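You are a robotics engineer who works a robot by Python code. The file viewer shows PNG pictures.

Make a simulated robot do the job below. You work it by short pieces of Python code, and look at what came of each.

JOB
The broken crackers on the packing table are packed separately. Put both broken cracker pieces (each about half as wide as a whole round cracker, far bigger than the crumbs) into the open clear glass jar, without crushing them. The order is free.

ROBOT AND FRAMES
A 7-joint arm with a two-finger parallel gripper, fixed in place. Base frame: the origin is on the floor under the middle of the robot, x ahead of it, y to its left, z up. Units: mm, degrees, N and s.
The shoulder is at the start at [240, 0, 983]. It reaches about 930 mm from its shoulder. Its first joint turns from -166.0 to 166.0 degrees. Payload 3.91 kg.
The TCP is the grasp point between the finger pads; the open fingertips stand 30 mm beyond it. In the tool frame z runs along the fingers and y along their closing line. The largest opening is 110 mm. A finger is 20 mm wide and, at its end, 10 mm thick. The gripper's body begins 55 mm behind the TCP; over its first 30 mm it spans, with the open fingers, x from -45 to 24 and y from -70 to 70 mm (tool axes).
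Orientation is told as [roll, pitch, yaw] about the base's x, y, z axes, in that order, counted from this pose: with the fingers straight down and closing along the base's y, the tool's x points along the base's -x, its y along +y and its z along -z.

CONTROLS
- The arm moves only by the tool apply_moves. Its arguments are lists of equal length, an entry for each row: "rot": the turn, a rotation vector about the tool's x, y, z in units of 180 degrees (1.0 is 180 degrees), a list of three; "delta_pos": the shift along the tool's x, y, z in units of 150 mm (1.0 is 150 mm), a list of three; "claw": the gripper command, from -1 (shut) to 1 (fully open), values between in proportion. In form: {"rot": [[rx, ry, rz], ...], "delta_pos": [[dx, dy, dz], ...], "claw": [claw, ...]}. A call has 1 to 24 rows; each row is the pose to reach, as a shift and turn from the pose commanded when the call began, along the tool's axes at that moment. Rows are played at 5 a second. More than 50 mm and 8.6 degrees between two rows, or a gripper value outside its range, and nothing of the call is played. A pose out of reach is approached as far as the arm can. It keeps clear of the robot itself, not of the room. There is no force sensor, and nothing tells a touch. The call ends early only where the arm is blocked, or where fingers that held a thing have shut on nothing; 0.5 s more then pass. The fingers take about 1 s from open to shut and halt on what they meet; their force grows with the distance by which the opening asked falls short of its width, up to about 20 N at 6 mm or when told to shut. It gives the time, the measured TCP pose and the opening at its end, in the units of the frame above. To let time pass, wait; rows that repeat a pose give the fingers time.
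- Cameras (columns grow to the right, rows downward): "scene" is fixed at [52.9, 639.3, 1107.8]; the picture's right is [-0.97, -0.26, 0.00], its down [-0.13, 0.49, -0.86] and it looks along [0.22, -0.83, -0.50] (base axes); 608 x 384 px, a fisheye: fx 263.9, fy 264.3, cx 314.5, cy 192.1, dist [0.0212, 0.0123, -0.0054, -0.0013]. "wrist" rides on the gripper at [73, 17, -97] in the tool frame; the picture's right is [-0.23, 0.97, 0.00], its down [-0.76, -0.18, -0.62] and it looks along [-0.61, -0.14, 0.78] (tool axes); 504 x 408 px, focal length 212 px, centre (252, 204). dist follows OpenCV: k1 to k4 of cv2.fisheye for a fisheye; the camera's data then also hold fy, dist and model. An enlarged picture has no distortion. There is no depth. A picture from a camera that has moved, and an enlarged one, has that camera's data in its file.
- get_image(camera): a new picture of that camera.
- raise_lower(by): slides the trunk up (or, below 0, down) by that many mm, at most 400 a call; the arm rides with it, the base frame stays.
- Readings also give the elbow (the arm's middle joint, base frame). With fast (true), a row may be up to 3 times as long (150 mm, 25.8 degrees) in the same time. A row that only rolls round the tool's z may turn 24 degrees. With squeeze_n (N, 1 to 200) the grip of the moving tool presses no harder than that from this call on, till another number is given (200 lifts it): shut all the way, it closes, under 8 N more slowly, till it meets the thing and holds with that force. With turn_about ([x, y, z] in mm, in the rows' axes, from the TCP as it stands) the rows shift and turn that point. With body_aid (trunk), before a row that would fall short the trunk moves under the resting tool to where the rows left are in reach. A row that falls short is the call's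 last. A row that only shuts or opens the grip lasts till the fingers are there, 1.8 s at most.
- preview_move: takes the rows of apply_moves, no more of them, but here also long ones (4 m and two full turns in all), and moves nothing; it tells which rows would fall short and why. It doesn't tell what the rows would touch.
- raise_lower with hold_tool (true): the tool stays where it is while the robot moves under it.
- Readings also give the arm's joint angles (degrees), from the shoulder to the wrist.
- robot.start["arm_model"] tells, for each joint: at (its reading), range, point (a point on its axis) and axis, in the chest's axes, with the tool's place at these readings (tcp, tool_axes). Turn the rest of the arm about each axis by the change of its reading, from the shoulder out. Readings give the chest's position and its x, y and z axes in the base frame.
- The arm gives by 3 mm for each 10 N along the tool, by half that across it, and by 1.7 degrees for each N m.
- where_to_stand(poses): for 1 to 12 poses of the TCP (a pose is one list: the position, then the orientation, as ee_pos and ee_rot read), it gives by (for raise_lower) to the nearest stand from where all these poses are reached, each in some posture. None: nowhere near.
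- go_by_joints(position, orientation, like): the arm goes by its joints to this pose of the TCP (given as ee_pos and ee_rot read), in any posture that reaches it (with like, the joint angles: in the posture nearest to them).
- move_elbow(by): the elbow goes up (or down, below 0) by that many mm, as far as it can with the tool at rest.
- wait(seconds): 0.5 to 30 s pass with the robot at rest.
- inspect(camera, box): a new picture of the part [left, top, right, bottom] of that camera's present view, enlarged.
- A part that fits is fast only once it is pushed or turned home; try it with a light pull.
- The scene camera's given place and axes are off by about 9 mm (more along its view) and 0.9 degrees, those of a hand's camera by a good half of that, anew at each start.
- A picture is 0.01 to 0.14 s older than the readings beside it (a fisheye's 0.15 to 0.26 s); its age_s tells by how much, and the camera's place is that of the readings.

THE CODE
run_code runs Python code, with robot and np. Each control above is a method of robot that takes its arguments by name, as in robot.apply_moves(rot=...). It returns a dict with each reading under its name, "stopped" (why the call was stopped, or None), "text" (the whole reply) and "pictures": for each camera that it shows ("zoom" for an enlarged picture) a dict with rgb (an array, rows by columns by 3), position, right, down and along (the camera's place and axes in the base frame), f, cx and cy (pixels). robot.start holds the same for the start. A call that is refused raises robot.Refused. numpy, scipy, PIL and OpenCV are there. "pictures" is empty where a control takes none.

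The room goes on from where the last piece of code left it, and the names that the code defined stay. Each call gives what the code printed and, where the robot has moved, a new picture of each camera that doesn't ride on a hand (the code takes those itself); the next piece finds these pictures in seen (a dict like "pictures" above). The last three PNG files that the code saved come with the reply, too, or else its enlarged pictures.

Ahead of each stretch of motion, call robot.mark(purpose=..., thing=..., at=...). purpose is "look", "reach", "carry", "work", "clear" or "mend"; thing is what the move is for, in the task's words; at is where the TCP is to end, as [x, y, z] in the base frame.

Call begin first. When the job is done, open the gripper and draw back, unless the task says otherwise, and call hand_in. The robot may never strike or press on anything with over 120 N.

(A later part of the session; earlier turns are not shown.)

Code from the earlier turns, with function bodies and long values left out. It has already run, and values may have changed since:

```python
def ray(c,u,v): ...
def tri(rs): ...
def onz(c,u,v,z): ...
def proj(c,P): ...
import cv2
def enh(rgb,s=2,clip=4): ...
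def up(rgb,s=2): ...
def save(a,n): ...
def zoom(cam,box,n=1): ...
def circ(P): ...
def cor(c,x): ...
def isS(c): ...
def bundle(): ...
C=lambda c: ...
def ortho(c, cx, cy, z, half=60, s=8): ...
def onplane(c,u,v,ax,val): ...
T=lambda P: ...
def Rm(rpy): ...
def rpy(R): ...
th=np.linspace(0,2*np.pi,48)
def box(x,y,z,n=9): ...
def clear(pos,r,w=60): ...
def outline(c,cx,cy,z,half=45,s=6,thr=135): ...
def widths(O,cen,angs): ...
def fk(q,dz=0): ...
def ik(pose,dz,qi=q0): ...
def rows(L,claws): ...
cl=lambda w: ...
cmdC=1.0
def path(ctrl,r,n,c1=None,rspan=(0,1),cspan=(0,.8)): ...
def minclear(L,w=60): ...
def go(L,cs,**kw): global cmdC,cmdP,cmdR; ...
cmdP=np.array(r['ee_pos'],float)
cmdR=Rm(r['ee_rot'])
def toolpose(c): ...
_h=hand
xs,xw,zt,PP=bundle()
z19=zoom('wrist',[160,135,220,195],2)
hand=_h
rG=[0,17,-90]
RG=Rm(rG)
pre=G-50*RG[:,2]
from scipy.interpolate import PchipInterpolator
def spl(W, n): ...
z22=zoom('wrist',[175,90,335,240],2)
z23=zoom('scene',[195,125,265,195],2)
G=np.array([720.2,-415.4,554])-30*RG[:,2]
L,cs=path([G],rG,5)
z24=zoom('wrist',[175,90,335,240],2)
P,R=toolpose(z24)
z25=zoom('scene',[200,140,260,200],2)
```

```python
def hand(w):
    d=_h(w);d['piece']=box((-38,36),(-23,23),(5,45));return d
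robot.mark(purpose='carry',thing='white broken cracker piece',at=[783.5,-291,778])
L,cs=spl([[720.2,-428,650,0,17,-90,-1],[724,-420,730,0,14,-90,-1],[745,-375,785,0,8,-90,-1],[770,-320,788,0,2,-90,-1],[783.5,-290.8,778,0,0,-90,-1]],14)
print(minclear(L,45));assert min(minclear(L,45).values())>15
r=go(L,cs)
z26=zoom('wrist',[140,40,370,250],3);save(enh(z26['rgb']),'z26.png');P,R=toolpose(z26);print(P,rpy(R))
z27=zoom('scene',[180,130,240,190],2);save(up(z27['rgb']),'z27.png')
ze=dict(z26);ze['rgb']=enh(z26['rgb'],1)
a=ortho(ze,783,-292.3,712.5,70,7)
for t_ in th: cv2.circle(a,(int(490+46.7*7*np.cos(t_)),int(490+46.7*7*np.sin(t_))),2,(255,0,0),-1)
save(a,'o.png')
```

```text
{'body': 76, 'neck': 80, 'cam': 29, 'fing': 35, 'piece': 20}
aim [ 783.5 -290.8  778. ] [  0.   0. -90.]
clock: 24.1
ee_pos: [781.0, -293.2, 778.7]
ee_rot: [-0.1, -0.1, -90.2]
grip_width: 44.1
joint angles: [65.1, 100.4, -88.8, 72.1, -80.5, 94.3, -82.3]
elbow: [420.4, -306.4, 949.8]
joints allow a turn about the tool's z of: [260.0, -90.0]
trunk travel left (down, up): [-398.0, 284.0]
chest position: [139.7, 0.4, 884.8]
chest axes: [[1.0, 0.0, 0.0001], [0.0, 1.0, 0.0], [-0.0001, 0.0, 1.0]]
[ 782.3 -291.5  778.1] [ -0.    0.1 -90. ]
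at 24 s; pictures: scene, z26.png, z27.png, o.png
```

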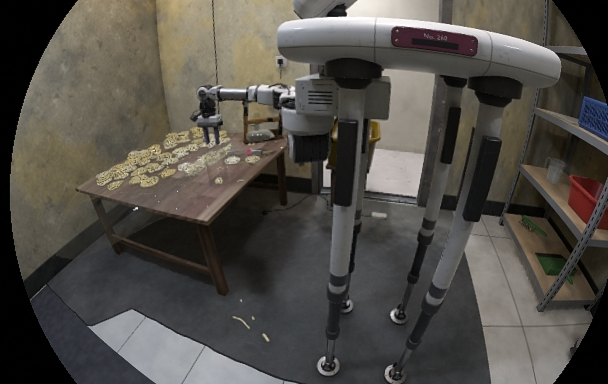

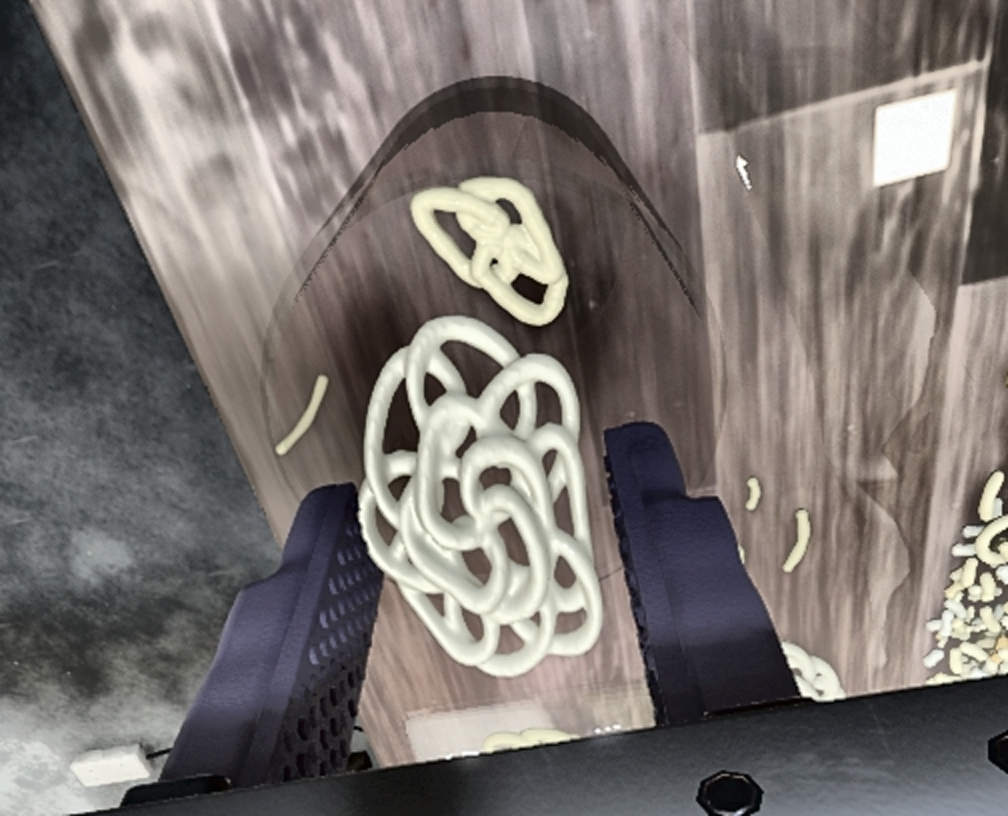

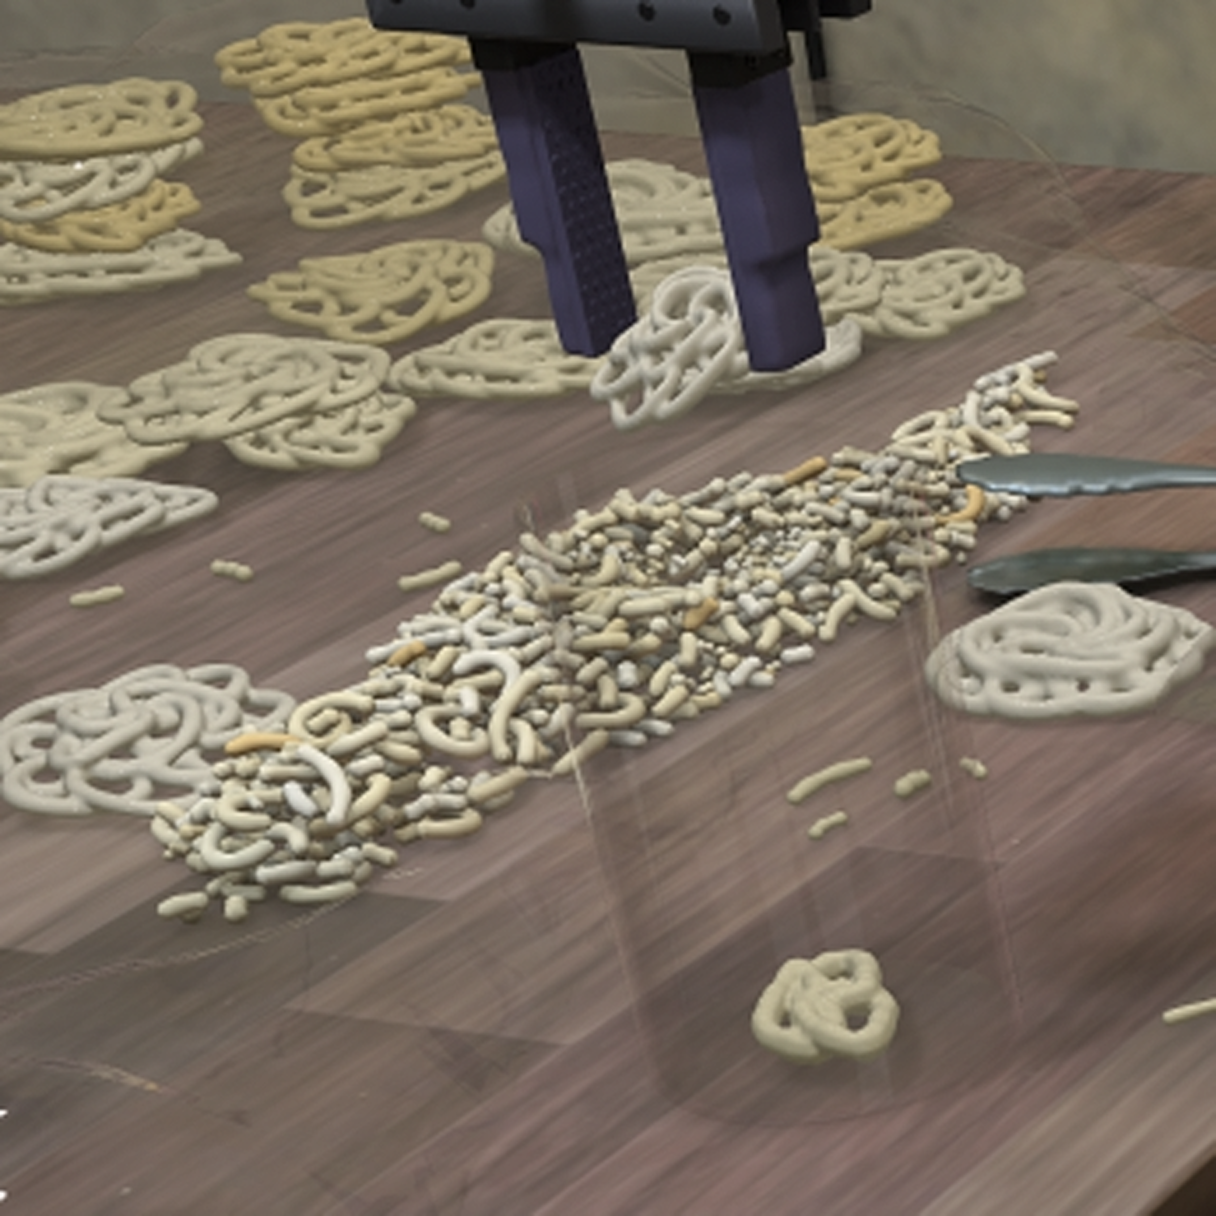

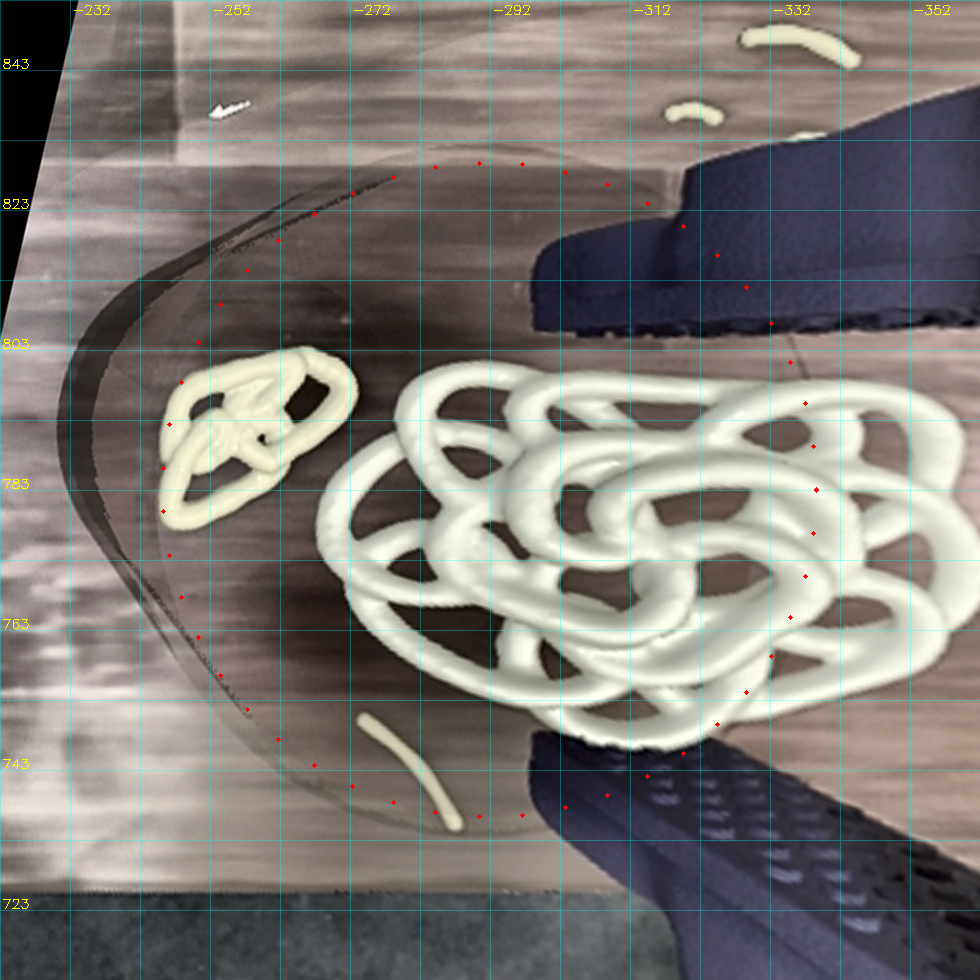

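```python
robot.mark(purpose='carry',thing='white broken cracker piece',at=[784,-291,668])
L,cs=path([[784.2,-290.6,750],[784.2,-290.6,668]],[0,0,-90],8)
L.append(L[-1]);cs.append(cl(49))
r=go(L,cs)
z28=zoom('wrist',[110,20,400,260],2);save(up(z28['rgb']),'z28.png');P,R=toolpose(z28);print(P,rpy(R))
z29=zoom('scene',[190,140,245,195],2);save(up(z29['rgb']),'z29.png')
```

```text
aim [ 784.2 -290.6  668. ] [  0.   0. -90.]
clock: 26.8
ee_pos: [782.8, -291.9, 668.6]
ee_rot: [-0.1, 0.1, -90.1]
grip_width: 54.4
joint angles: [65.4, 92.4, -94.9, 74.4, -86.3, 86.0, -81.1]
elbow: [421.6, -312.2, 892.7]
joints allow a turn about the tool's z of: [250.0, -90.0]
trunk travel left (down, up): [-398.0, 284.0]
chest position: [139.7, 0.4, 884.8]
chest axes: [[1.0, 0.0, 0.0], [0.0, 1.0, 0.0], [0.0, 0.0, 1.0]]
[ 783.4 -292.7  668.3] [ -0.1   0.  -90. ]
at 27 s; pictures: scene, z28.png, z29.png
```

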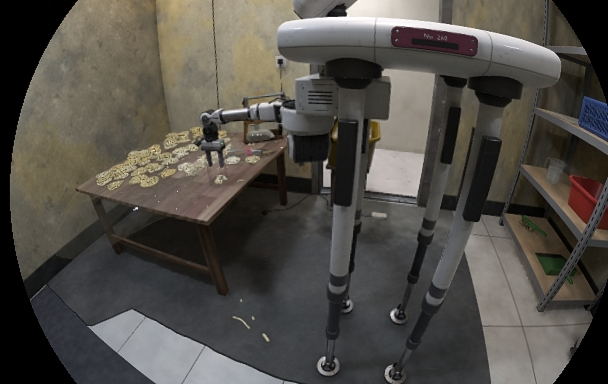

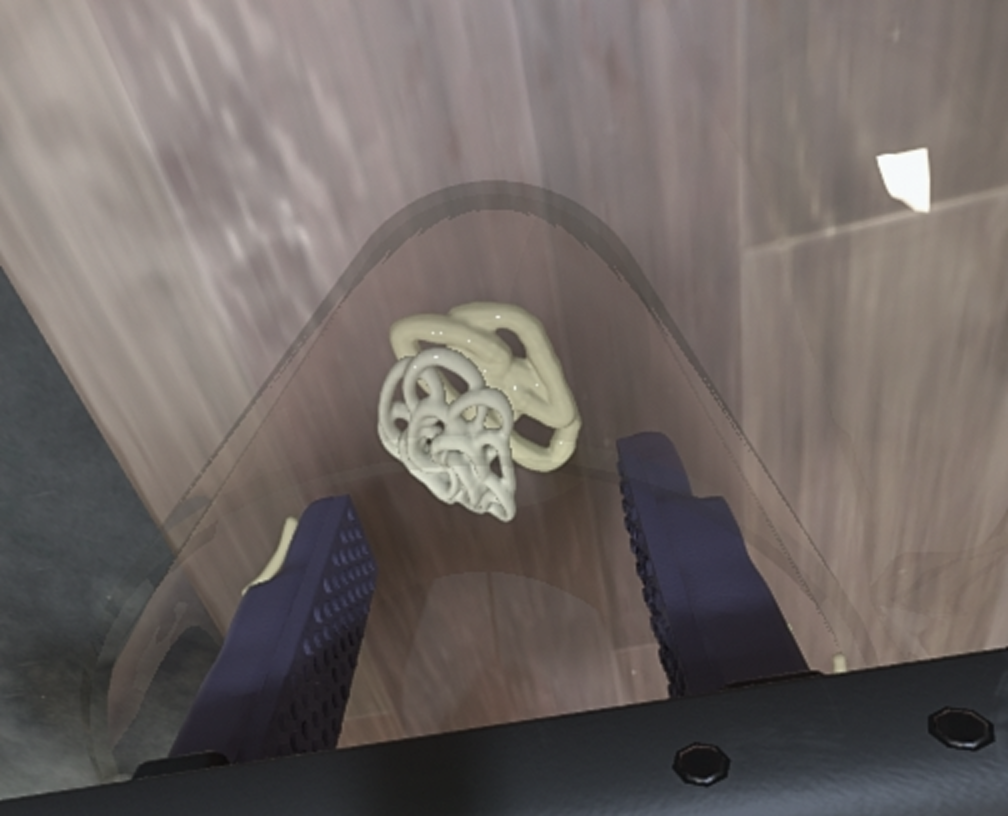

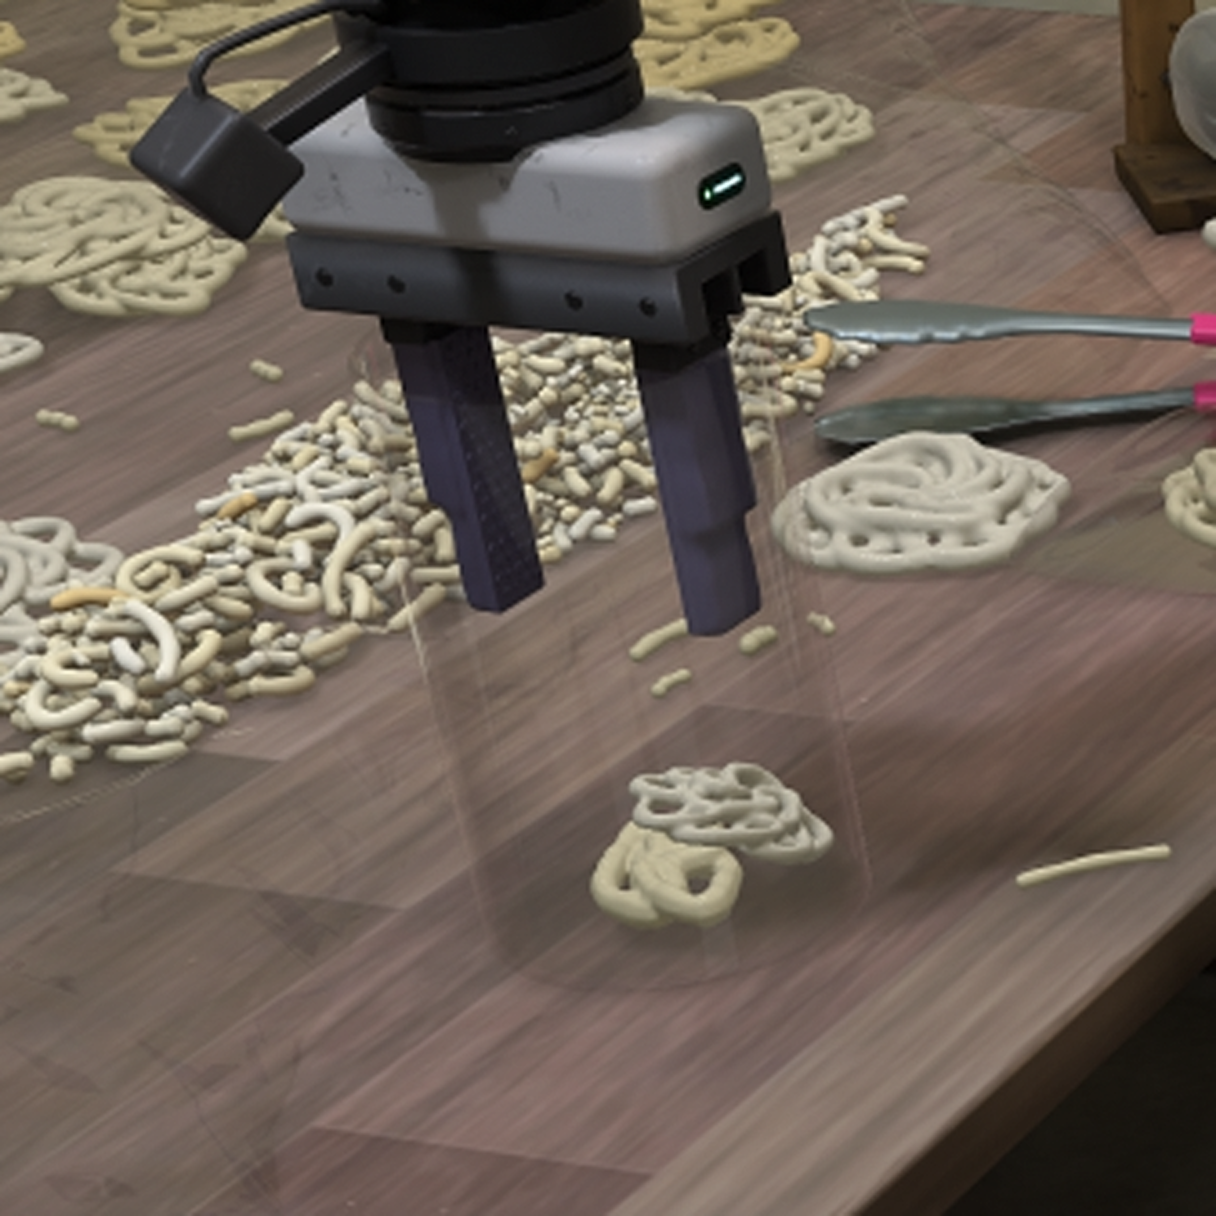

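```python
robot.mark(purpose='clear',thing='glass jar',at=[770,-285,850])
L,cs=spl([[784.2,-290.6,775,0,0,-90,cmdC],[770,-285,850,0,0,-90,1]],9)
print(robot.preview_move(**rows(L,cs))['text'])
r=go(L,cs)
z30=zoom('wrist',[150,30,350,230],2);save(up(z30['rgb']),'z30.png')
z31=zoom('scene',[180,135,270,215],2);save(up(z31['rgb']),'z31.png')
```

```text
every row is in reach
aim [ 770. -285.  850.] [  0.   0. -90.]
clock: 29.1
ee_pos: [768.1, -286.7, 852.0]
ee_rot: [0.1, 0.0, -90.1]
grip_width: 109.7
joint angles: [66.0, 105.0, -83.7, 72.1, -77.5, 100.3, -81.8]
elbow: [409.8, -302.6, 985.8]
joints allow a turn about the tool's z of: [260.0, -90.0]
trunk travel left (down, up): [-398.0, 284.0]
chest position: [139.3, -0.3, 885.9]
chest axes: [[1.0, 0.0, -0.0001], [0.0, 1.0, 0.0], [0.0001, 0.0, 1.0]]
at 29 s; pictures: scene, z30.png, z31.png
```

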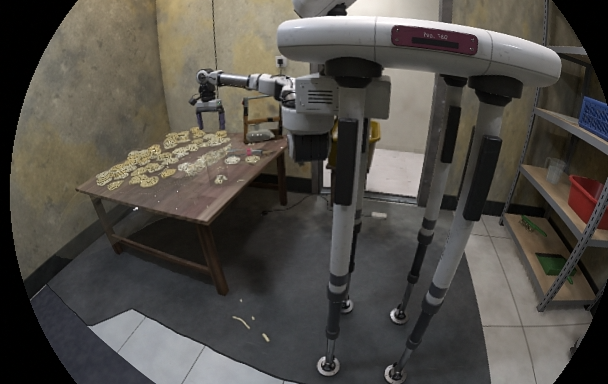

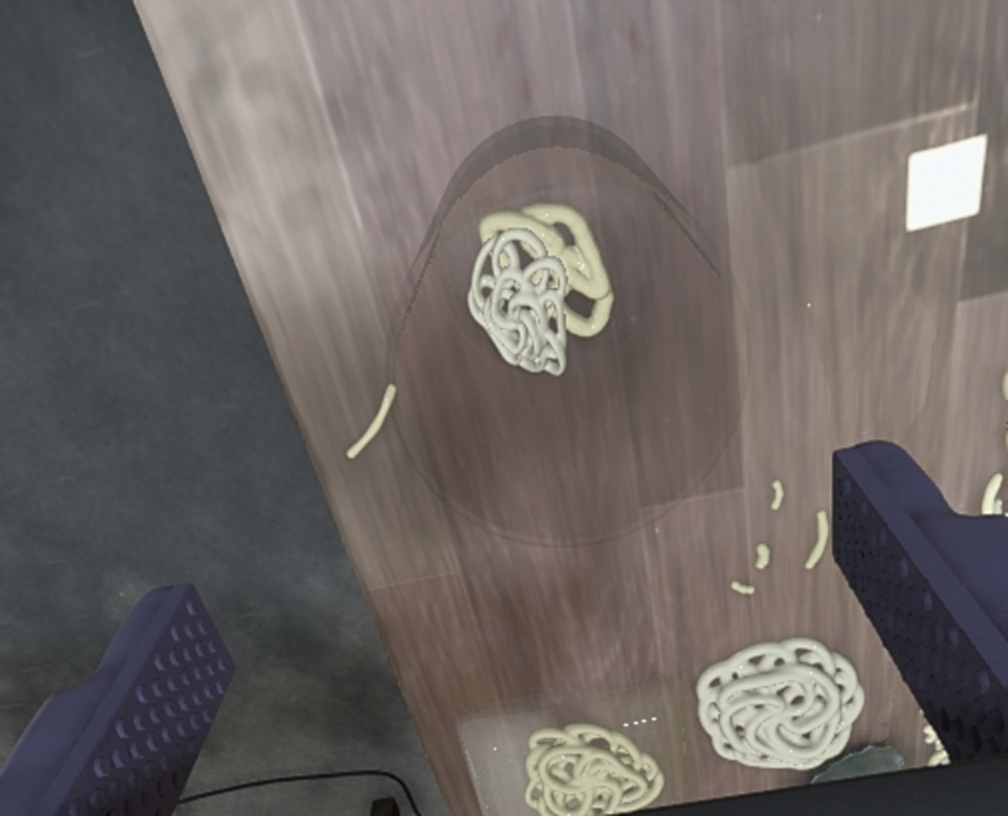

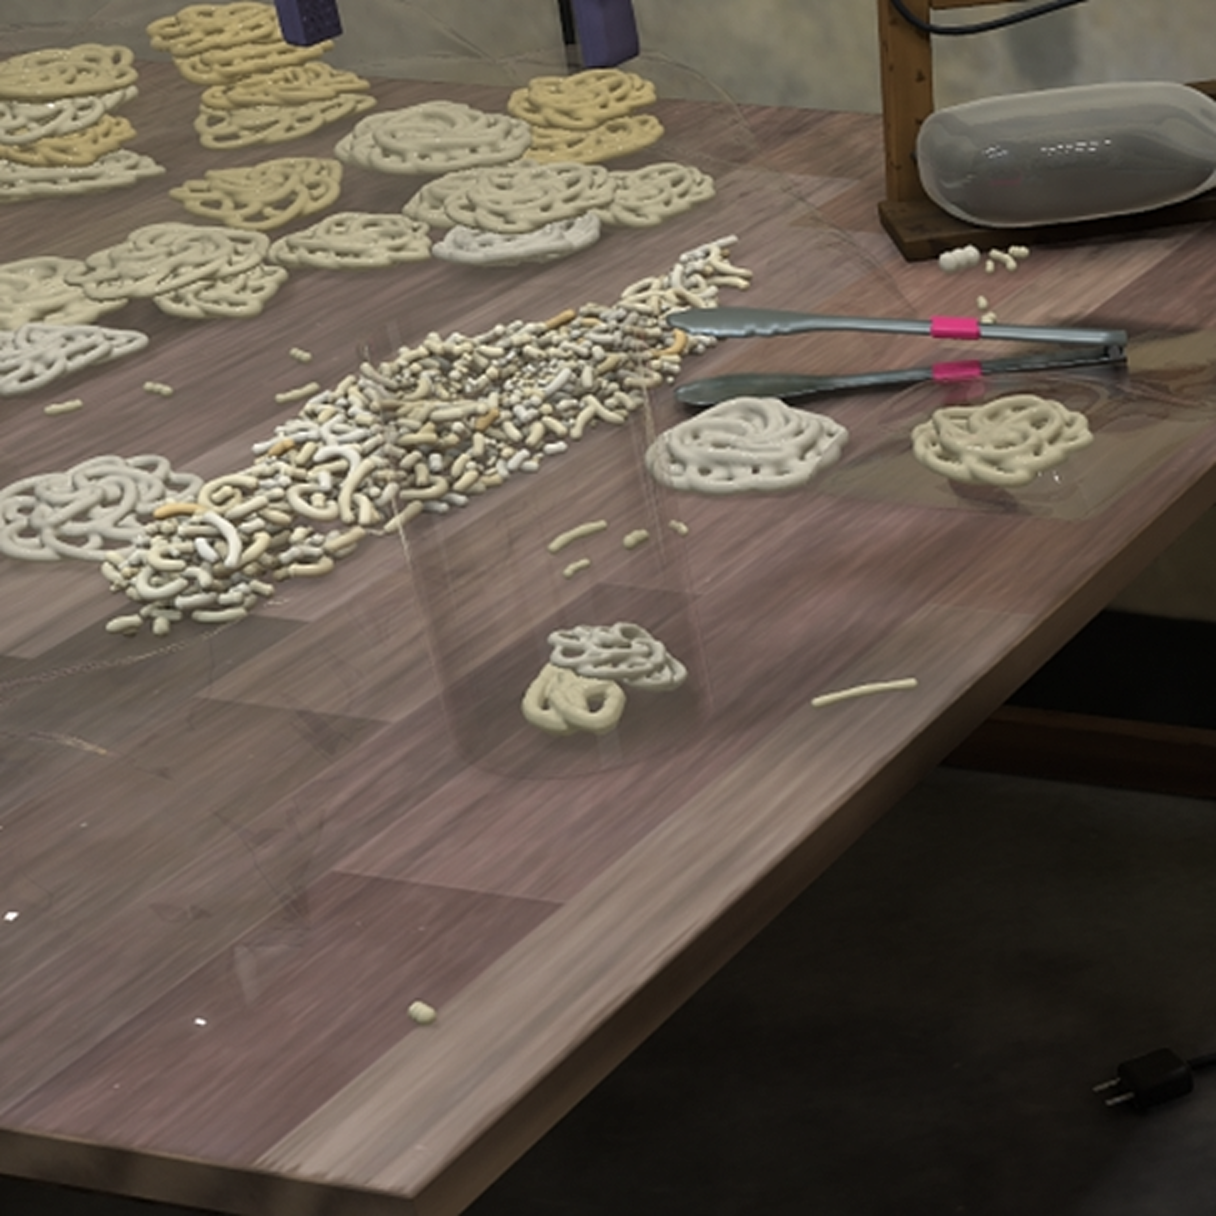

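Request:
hand_in()

```text
Handed in.
```

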